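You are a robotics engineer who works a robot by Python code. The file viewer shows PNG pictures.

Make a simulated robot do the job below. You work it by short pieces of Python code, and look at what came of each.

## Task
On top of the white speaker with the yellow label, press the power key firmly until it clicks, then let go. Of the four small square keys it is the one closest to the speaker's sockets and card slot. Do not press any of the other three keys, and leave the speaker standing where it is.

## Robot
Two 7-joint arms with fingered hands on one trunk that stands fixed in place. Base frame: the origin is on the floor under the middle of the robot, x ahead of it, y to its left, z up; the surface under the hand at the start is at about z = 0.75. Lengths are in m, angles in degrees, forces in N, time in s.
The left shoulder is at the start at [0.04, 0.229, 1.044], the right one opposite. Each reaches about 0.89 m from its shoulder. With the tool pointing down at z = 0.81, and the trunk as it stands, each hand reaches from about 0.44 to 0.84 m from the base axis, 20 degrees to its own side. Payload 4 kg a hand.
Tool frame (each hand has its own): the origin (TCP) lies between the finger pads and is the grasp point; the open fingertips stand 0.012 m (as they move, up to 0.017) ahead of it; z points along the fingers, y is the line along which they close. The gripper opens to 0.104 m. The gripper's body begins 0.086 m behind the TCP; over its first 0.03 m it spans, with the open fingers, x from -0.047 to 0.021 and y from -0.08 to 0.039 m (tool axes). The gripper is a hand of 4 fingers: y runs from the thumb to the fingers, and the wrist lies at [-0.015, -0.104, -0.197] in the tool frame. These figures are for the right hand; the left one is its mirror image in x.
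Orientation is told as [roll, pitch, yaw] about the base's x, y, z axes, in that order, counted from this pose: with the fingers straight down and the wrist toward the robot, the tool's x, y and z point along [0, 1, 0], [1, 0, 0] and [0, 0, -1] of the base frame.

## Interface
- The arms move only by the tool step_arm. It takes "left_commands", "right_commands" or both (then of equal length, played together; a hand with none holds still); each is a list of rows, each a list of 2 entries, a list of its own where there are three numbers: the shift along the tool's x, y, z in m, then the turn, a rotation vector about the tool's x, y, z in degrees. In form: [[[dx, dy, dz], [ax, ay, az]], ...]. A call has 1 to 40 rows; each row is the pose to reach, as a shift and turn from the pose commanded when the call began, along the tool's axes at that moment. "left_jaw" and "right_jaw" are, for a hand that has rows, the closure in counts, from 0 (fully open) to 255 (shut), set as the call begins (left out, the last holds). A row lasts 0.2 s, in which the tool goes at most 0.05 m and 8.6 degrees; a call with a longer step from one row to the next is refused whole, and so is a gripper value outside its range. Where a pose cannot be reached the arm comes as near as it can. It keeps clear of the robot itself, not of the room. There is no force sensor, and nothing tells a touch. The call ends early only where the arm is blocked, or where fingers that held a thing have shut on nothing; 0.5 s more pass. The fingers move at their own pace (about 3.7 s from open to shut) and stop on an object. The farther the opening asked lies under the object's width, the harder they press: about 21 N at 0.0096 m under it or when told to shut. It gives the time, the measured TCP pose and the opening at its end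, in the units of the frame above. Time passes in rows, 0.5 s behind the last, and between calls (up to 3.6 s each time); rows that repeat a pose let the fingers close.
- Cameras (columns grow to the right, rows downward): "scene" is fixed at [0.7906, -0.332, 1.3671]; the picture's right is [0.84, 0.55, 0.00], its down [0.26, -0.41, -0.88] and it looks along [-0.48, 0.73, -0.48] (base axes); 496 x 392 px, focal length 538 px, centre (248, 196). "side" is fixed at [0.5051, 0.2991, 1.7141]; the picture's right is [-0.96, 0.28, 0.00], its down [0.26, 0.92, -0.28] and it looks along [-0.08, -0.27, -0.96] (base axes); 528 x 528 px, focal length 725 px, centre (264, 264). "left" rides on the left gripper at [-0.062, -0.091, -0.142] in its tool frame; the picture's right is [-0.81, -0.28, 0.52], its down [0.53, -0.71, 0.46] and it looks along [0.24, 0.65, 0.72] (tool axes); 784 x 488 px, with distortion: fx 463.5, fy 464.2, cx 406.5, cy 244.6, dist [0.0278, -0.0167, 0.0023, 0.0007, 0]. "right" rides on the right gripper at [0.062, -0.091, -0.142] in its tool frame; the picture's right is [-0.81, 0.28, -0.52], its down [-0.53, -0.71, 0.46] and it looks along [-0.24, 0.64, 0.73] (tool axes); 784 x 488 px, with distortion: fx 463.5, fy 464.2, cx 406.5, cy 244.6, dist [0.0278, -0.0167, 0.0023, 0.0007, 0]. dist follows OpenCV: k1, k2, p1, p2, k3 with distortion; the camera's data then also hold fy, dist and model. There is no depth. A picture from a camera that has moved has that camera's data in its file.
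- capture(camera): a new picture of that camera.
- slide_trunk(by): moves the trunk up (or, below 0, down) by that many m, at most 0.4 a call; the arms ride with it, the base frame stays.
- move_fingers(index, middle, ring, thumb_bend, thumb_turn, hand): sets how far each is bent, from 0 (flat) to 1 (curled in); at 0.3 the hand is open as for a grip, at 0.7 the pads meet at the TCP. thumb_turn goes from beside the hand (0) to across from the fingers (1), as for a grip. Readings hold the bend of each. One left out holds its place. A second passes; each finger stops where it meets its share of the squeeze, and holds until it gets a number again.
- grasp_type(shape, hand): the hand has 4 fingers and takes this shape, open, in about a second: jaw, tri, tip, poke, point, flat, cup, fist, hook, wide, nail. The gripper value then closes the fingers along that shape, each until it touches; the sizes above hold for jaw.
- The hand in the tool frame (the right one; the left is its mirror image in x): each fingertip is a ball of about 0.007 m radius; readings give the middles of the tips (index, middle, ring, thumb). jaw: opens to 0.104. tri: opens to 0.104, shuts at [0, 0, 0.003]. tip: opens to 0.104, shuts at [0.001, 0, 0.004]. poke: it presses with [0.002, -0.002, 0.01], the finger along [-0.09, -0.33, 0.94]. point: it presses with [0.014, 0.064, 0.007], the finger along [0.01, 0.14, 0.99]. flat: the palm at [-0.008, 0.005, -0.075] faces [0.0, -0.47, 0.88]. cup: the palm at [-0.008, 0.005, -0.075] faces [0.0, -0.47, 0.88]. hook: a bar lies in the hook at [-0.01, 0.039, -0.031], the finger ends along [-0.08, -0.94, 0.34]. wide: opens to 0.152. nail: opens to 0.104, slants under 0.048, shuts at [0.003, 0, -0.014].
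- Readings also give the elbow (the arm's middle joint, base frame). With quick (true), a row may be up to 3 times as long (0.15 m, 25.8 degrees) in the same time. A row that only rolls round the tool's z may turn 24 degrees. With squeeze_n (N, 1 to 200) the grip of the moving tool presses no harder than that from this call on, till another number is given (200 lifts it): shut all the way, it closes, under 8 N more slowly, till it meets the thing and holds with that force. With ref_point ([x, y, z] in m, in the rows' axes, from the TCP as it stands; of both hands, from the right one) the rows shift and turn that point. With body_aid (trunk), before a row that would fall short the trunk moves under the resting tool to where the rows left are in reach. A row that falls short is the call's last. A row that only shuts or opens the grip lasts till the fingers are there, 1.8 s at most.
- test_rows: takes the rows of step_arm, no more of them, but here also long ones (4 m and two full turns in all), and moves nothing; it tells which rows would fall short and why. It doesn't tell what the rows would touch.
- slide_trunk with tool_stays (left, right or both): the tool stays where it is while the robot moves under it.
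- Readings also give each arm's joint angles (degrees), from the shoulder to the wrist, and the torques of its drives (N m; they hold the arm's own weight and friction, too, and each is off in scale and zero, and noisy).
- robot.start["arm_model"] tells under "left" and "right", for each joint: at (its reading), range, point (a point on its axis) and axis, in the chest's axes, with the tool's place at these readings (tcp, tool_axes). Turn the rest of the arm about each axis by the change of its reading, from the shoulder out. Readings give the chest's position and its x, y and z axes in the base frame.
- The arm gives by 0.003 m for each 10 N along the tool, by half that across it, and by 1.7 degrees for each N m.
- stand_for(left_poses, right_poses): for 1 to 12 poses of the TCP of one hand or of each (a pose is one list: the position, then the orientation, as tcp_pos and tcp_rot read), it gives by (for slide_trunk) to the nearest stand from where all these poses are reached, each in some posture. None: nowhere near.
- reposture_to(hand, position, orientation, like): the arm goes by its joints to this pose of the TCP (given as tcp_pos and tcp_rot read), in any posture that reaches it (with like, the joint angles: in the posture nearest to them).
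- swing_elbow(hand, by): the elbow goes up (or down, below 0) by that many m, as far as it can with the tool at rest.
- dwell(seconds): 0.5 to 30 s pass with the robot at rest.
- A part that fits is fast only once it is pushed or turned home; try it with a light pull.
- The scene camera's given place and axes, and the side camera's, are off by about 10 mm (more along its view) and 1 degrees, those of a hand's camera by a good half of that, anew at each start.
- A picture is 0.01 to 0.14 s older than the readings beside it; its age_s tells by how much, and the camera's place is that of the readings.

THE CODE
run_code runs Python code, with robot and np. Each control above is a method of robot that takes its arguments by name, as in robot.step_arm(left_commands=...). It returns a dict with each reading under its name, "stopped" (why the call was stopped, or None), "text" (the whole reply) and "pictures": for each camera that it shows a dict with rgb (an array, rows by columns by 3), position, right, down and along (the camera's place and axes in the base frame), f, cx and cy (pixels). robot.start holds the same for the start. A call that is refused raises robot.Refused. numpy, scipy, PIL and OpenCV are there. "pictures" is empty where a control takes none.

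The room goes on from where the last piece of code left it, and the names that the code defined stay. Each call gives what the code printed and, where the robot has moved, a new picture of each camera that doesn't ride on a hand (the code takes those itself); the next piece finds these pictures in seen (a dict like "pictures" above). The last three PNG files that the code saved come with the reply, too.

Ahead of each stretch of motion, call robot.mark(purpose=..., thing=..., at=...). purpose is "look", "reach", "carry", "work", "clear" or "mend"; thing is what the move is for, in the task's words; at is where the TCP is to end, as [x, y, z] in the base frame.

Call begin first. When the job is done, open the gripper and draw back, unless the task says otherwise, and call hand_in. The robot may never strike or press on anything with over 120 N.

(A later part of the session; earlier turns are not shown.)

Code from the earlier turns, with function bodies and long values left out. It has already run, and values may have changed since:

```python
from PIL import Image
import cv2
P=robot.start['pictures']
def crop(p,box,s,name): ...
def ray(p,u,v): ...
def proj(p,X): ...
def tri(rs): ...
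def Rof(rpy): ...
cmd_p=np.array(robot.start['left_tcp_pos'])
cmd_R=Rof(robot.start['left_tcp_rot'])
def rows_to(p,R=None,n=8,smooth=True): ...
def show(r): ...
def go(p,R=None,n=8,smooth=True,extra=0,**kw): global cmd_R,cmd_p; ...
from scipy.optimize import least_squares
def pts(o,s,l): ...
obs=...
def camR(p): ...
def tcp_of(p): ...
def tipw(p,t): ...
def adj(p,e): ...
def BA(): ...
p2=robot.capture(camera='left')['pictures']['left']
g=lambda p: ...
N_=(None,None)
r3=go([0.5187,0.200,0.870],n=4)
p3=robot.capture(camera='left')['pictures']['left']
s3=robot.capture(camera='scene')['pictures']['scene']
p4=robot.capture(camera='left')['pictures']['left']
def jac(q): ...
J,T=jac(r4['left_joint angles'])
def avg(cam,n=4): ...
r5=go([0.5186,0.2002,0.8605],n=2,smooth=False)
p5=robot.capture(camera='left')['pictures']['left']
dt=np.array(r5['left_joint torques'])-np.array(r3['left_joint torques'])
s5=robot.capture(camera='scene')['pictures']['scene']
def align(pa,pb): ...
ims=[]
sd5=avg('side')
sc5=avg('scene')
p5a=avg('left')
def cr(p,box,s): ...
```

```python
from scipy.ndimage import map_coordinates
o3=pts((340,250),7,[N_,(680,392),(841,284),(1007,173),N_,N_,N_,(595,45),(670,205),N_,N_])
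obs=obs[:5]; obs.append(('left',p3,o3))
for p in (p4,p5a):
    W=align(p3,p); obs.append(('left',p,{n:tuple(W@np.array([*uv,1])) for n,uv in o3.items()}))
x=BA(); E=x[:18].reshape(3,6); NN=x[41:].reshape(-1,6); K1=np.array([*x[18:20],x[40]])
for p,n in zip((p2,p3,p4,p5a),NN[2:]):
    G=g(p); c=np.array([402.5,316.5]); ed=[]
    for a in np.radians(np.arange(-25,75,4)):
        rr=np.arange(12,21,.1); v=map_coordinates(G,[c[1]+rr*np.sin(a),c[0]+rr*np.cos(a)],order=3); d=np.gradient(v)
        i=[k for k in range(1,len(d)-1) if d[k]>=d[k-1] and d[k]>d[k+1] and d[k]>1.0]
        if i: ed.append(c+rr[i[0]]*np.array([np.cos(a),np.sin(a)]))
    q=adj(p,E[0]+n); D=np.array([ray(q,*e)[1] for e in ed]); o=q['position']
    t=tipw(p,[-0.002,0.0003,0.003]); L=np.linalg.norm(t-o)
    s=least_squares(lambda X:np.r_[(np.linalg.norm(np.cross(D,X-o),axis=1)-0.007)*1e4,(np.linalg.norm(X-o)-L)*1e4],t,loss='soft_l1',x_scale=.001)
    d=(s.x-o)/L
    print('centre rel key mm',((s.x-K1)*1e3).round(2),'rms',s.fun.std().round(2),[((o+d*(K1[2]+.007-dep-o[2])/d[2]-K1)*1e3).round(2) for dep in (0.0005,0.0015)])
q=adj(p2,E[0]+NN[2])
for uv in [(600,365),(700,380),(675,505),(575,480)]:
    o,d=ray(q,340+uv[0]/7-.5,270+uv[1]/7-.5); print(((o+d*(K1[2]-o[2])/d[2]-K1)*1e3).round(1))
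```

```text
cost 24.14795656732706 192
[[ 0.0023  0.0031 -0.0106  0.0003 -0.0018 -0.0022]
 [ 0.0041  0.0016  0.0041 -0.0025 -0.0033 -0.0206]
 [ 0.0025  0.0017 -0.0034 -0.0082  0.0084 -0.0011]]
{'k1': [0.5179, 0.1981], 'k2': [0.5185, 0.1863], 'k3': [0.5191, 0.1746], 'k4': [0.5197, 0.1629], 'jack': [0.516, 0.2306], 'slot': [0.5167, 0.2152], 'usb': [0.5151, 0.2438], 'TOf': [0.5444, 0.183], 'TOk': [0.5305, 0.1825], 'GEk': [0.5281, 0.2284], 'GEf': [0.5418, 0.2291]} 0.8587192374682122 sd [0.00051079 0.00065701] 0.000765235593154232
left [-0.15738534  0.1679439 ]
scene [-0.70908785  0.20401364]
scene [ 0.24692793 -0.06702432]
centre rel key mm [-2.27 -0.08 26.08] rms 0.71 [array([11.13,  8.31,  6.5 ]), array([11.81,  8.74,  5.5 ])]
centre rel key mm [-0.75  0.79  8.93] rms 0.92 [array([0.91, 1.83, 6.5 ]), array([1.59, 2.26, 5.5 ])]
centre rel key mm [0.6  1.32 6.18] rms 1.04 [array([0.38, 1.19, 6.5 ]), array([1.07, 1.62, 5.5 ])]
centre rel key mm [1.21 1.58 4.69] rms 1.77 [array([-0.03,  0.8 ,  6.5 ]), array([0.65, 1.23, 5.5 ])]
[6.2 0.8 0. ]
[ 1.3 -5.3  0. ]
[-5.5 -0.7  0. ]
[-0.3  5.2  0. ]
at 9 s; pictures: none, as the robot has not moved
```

```python
robot.mark(purpose="work",thing="power key of the white speaker with the yellow label",at=[0.5186,0.1992,0.858])
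r6=go([0.5186,0.1992,0.858],n=1,smooth=False)
p6=robot.capture(camera='left')['pictures']['left']; print(tcp_of(p6)[0])
dt=np.array(r6['left_joint torques'])-np.array(r3['left_joint torques']); print(dt,np.linalg.lstsq(J,dt,rcond=None)[0])
ims=[]
for p in (p4,p5a,p6):
    W=align(p4,p); s=16
    A=np.vstack([W,[0,0,1]])@np.array([[1/s,0,400],[0,1/s,298],[0,0,1]])
    im=cv2.warpAffine(g(p),A[:2],(36*s,46*s),flags=cv2.INTER_LANCZOS4|cv2.WARP_INVERSE_MAP)
    ims.append(np.clip(im/np.median(im[-100:,-100:])*235,0,255).astype(np.uint8))
Image.fromarray(np.hstack(ims)).save('a.png')
Image.fromarray(p6['rgb']).save('c.png')
s6=robot.capture(camera='scene')['pictures']['scene']
crop(s6,(268,272,318,328),18,'b.png')
```

```text
stopped None
time_s 9.5
left_tcp_pos [0.5175, 0.2017, 0.866]
left_tcp_rot [0.0, -0.7, 0.0]
left_bend [0.71, 0.93, 0.95, 1.0, 1.0]
left_fingertips [[-0.0027, -0.0021, 0.0021], [0.0089, -0.0031, -0.0468], [0.025, -0.0064, -0.0555], [-0.0064, -0.0023, -0.0411]]
left_joint angles [-45.6, 136.3, 40.4, 125.1, 63.6, -51.4, 88.9]
left_joint torques [8.19, 5.69, 2.9, 1.82, 0.93, 0.8, 0.11]
chest position [0.0131, -0.0001, 1.0419]
[0.51882633 0.20029114 0.86652007]
[-7.76  0.38 -4.22  4.5   1.66  0.71 -0.11] [ -3.36674268  -2.99106946 -15.00810537]
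at 10 s; pictures: scene, side, a.png, c.png, b.png
```

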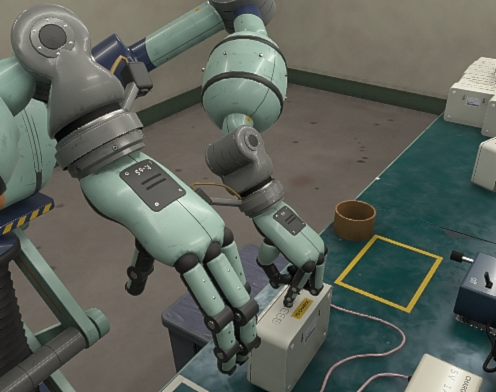

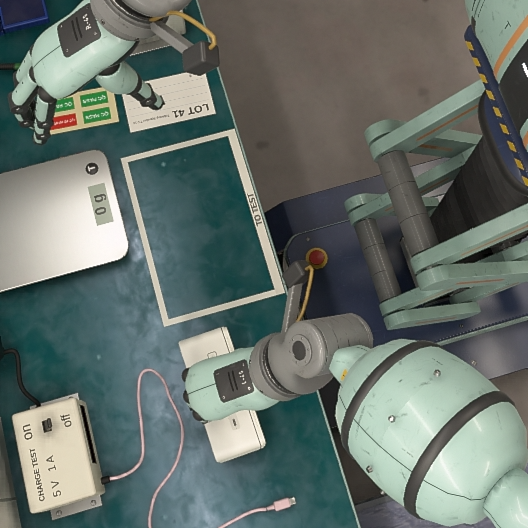

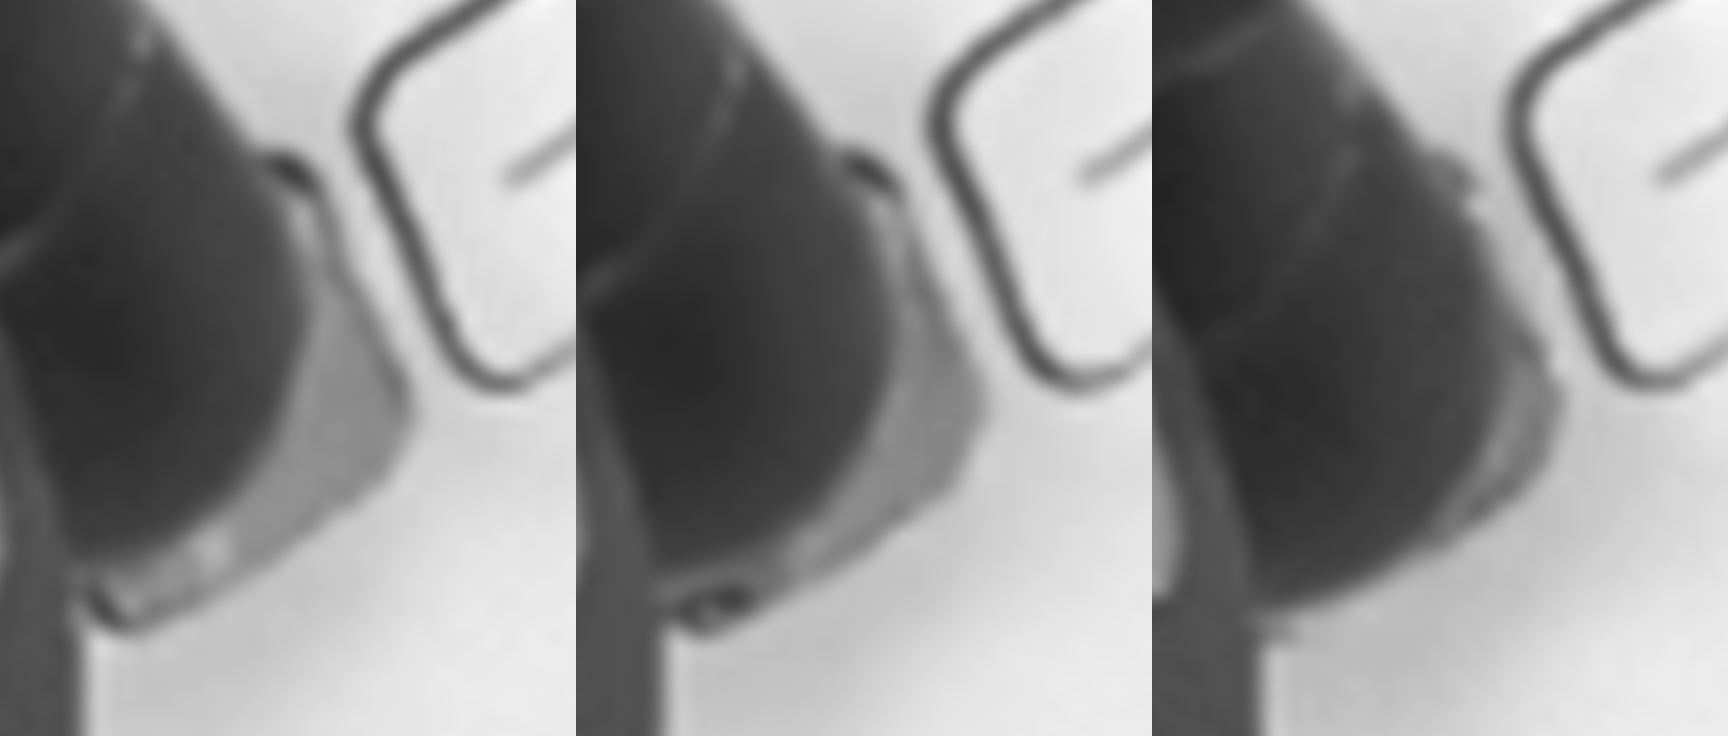

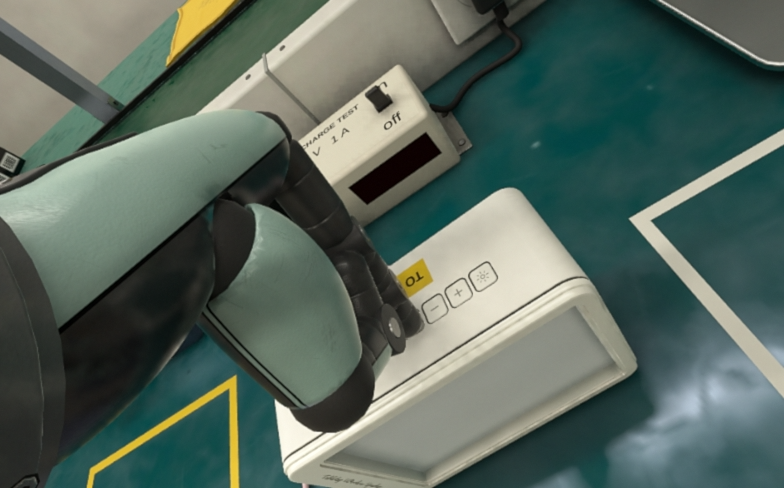

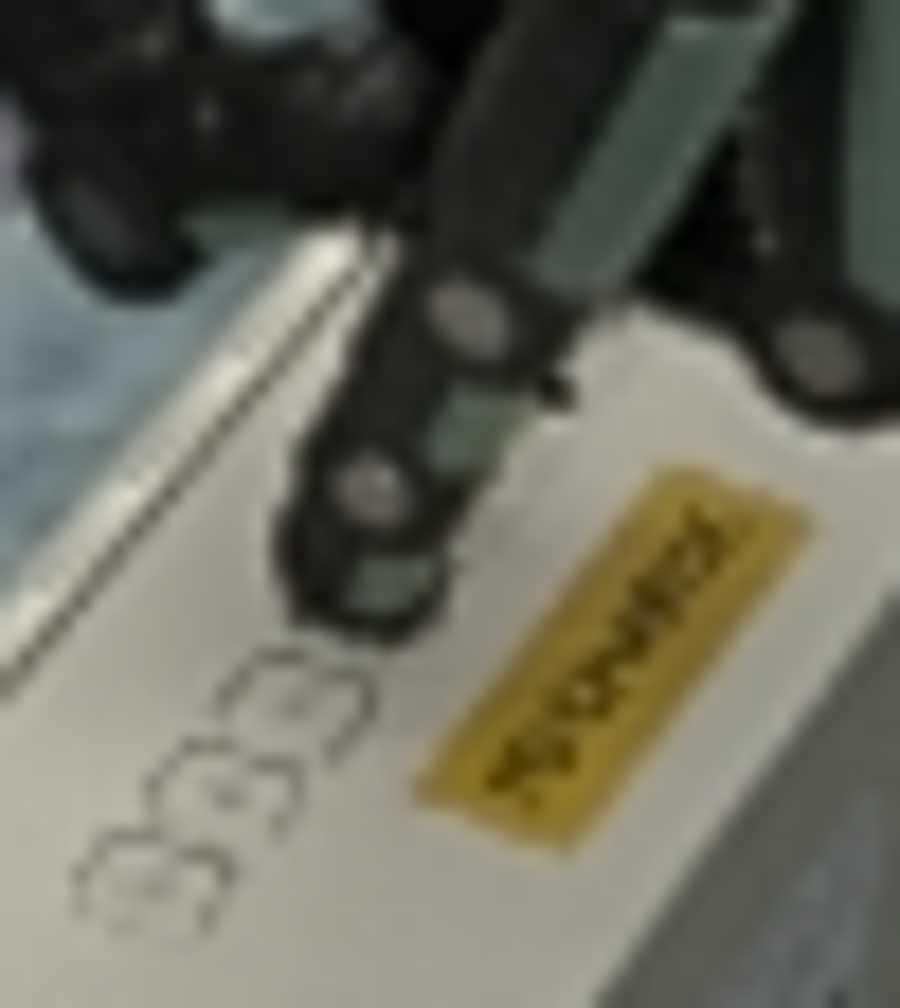

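```python
end=[0.49,0.235,0.98]
robot.mark(purpose="clear",thing="power key of the white speaker with the yellow label",at=end)
wps=[[0.5186,0.1995,0.866],[0.5186,0.200,0.880],[0.516,0.203,0.903],[0.509,0.212,0.932],[0.498,0.225,0.961],end]
rows=[[(cmd_R.T@(np.array(w)-cmd_p)).tolist(),[0,0,0]] for w in wps]
r7=robot.step_arm(left_commands=rows,left_jaw=0); cmd_p=np.array(end); print(r7['text'])
p7=avg('left',2)
Image.fromarray(p7['rgb']).resize((1568,976),Image.BICUBIC).save('a.png')
s7=avg('scene')
Image.fromarray(np.hstack([cr(p,(250,270,340,392),8) for p in (P['scene'],s7)])).save('b.png')
x0,y0,x1,y1=272,275,335,350
W=np.eye(2,3,dtype=np.float32);W[0,2]=x0;W[1,2]=y0
c,W=cv2.findTransformECC(g(P['scene'])[y0:y1,x0:x1],g(s7),W,cv2.MOTION_TRANSLATION,(3,200,1e-7),None,1); print(c,W[:,2]-[x0,y0])
```

```text
time_s: 11.2
left_tcp_pos: [0.4876, 0.2356, 0.9788]
left_tcp_rot: [0.1, 0.0, 0.0]
left_grip_width: 0.0
left_shape: poke
left_bend: [0.71, 0.93, 0.95, 1.0, 1.0]
left_fingertips: [[-0.0018, 0.0002, 0.0031], [0.0089, -0.0031, -0.0468], [0.025, -0.0064, -0.0555], [-0.0064, -0.0023, -0.0411]]
left_joint angles: [-27.6, 127.7, 41.9, 125.8, 86.0, -58.7, 68.2]
left_joint torques: [13.27, 7.54, 7.22, -3.66, -0.55, 0.17, 0.13]
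left_elbow: [0.1656, 0.4873, 1.2342]
right_tcp_pos: [0.5637, -0.0653, 1.0639]
right_tcp_rot: [-0.1, 0.1, -0.2]
right_grip_width: 0.1037
right_shape: jaw
right_bend: [0.3, 0.3, 0.3, 0.3, 0.97]
right_fingertips: [[0.0057, 0.0582, 0.0039], [-0.0115, 0.0591, 0.0044], [-0.0279, 0.0583, -0.0001], [0.0004, -0.0591, 0.0024]]
right_joint angles: [106.6, 26.1, -73.3, 96.8, -108.2, 99.0, -113.6]
right_joint torques: [27.86, -1.04, 10.12, -0.83, -0.57, -0.36, -0.11]
right_elbow: [0.3449, -0.3549, 1.145]
left joints allow a turn about the tool's z of: [170.0, -90.0]
trunk travel left (down, up): [-0.249, 0.258]
chest position: [0.0141, 0.0008, 1.0426]
chest axes: [[0.9999, 0.0, -0.0136], [0.0, 1.0, 0.0001], [0.0136, -0.0001, 0.9999]]
0.9996452349798934 [-0.00585938  0.0246582 ]
at 11 s; pictures: scene, side, a.png, b.png
```

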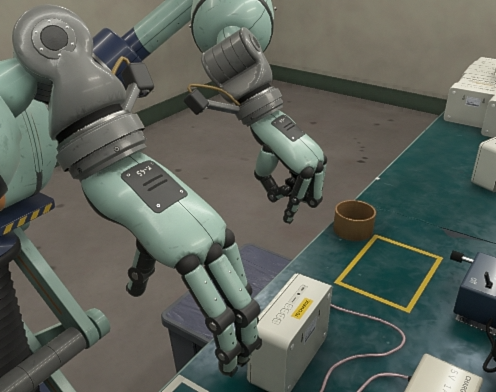

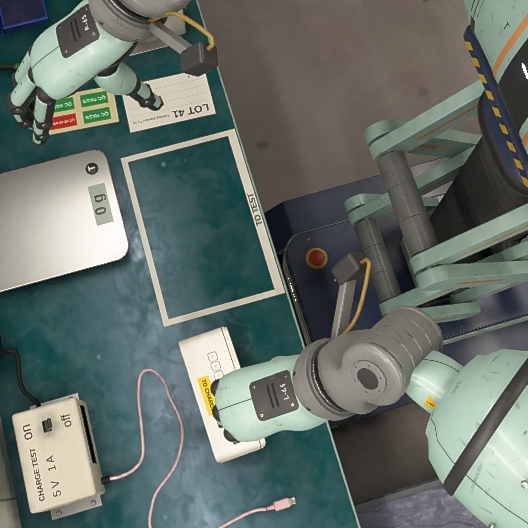

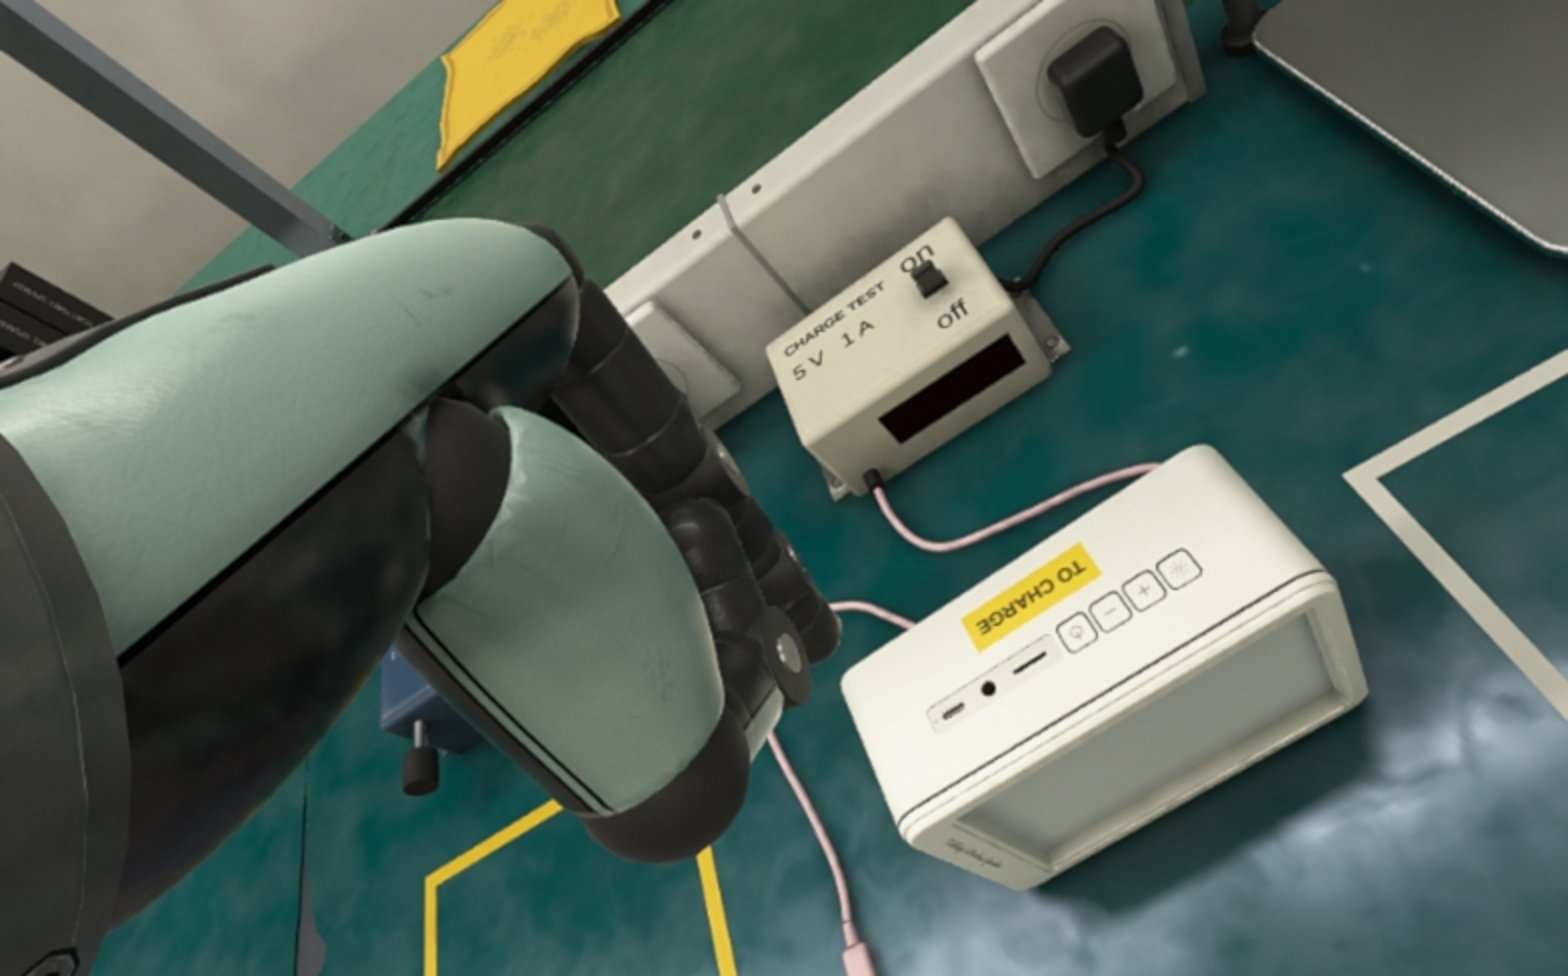

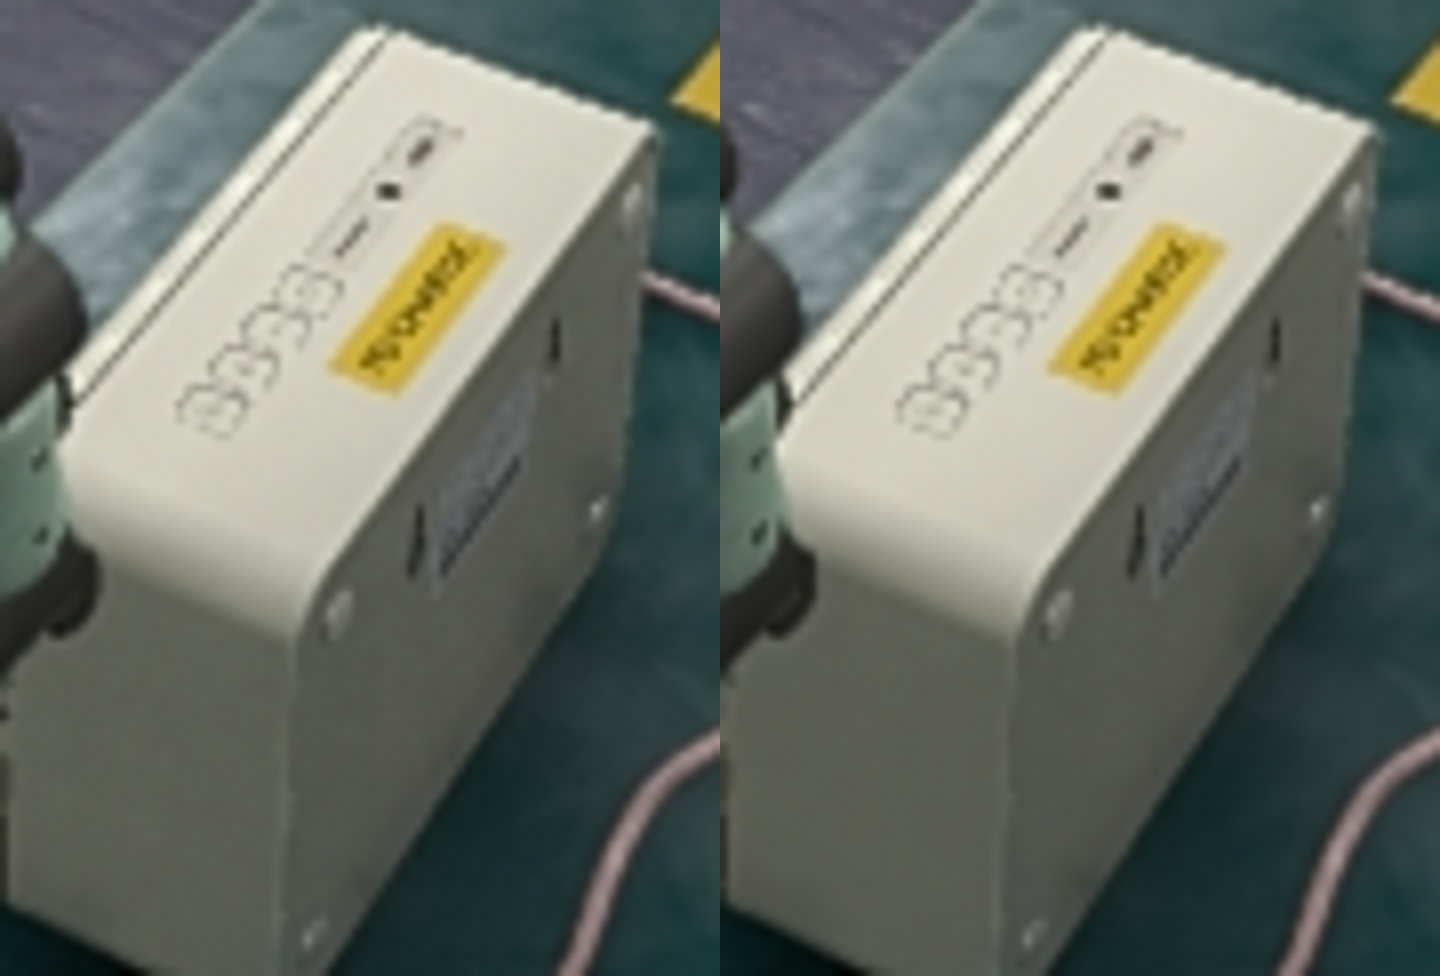

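```python
robot.mark(purpose="clear",thing="power key of the white speaker with the yellow label",at=end)
r8=robot.grasp_type(shape="jaw",hand="left"); show(r8); print(r8['left_grip_width'])
```

```text
stopped None
time_s 12.1
left_tcp_pos [0.4873, 0.2357, 0.9788]
left_tcp_rot [0.1, 0.0, 0.0]
left_bend [0.33, 0.36, 0.34, 0.33, 0.98]
left_fingertips [[-0.0041, 0.0531, 0.0043], [0.0107, 0.052, 0.0036], [0.0264, 0.0521, 0.0023], [0.0005, -0.0573, 0.0023]]
left_joint angles [-27.6, 127.8, 41.9, 125.8, 86.0, -58.7, 68.2]
left_joint torques [13.39, 7.22, 6.99, -3.72, -0.77, 0.31, 0.21]
chest position [0.014, 0.0009, 1.0426]
0.0951
at 12 s; pictures: scene, side
```

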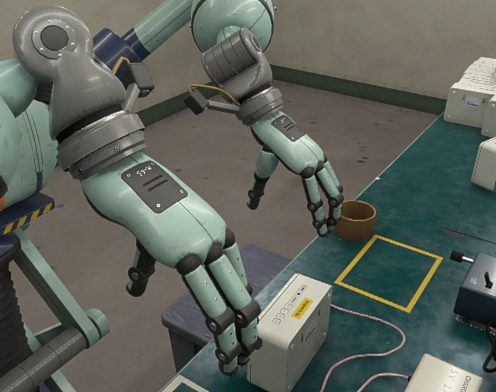

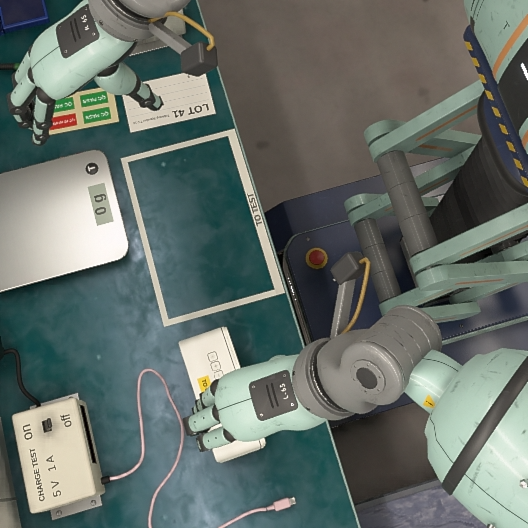

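Request:
hand_in()

```text
Handed in.
```

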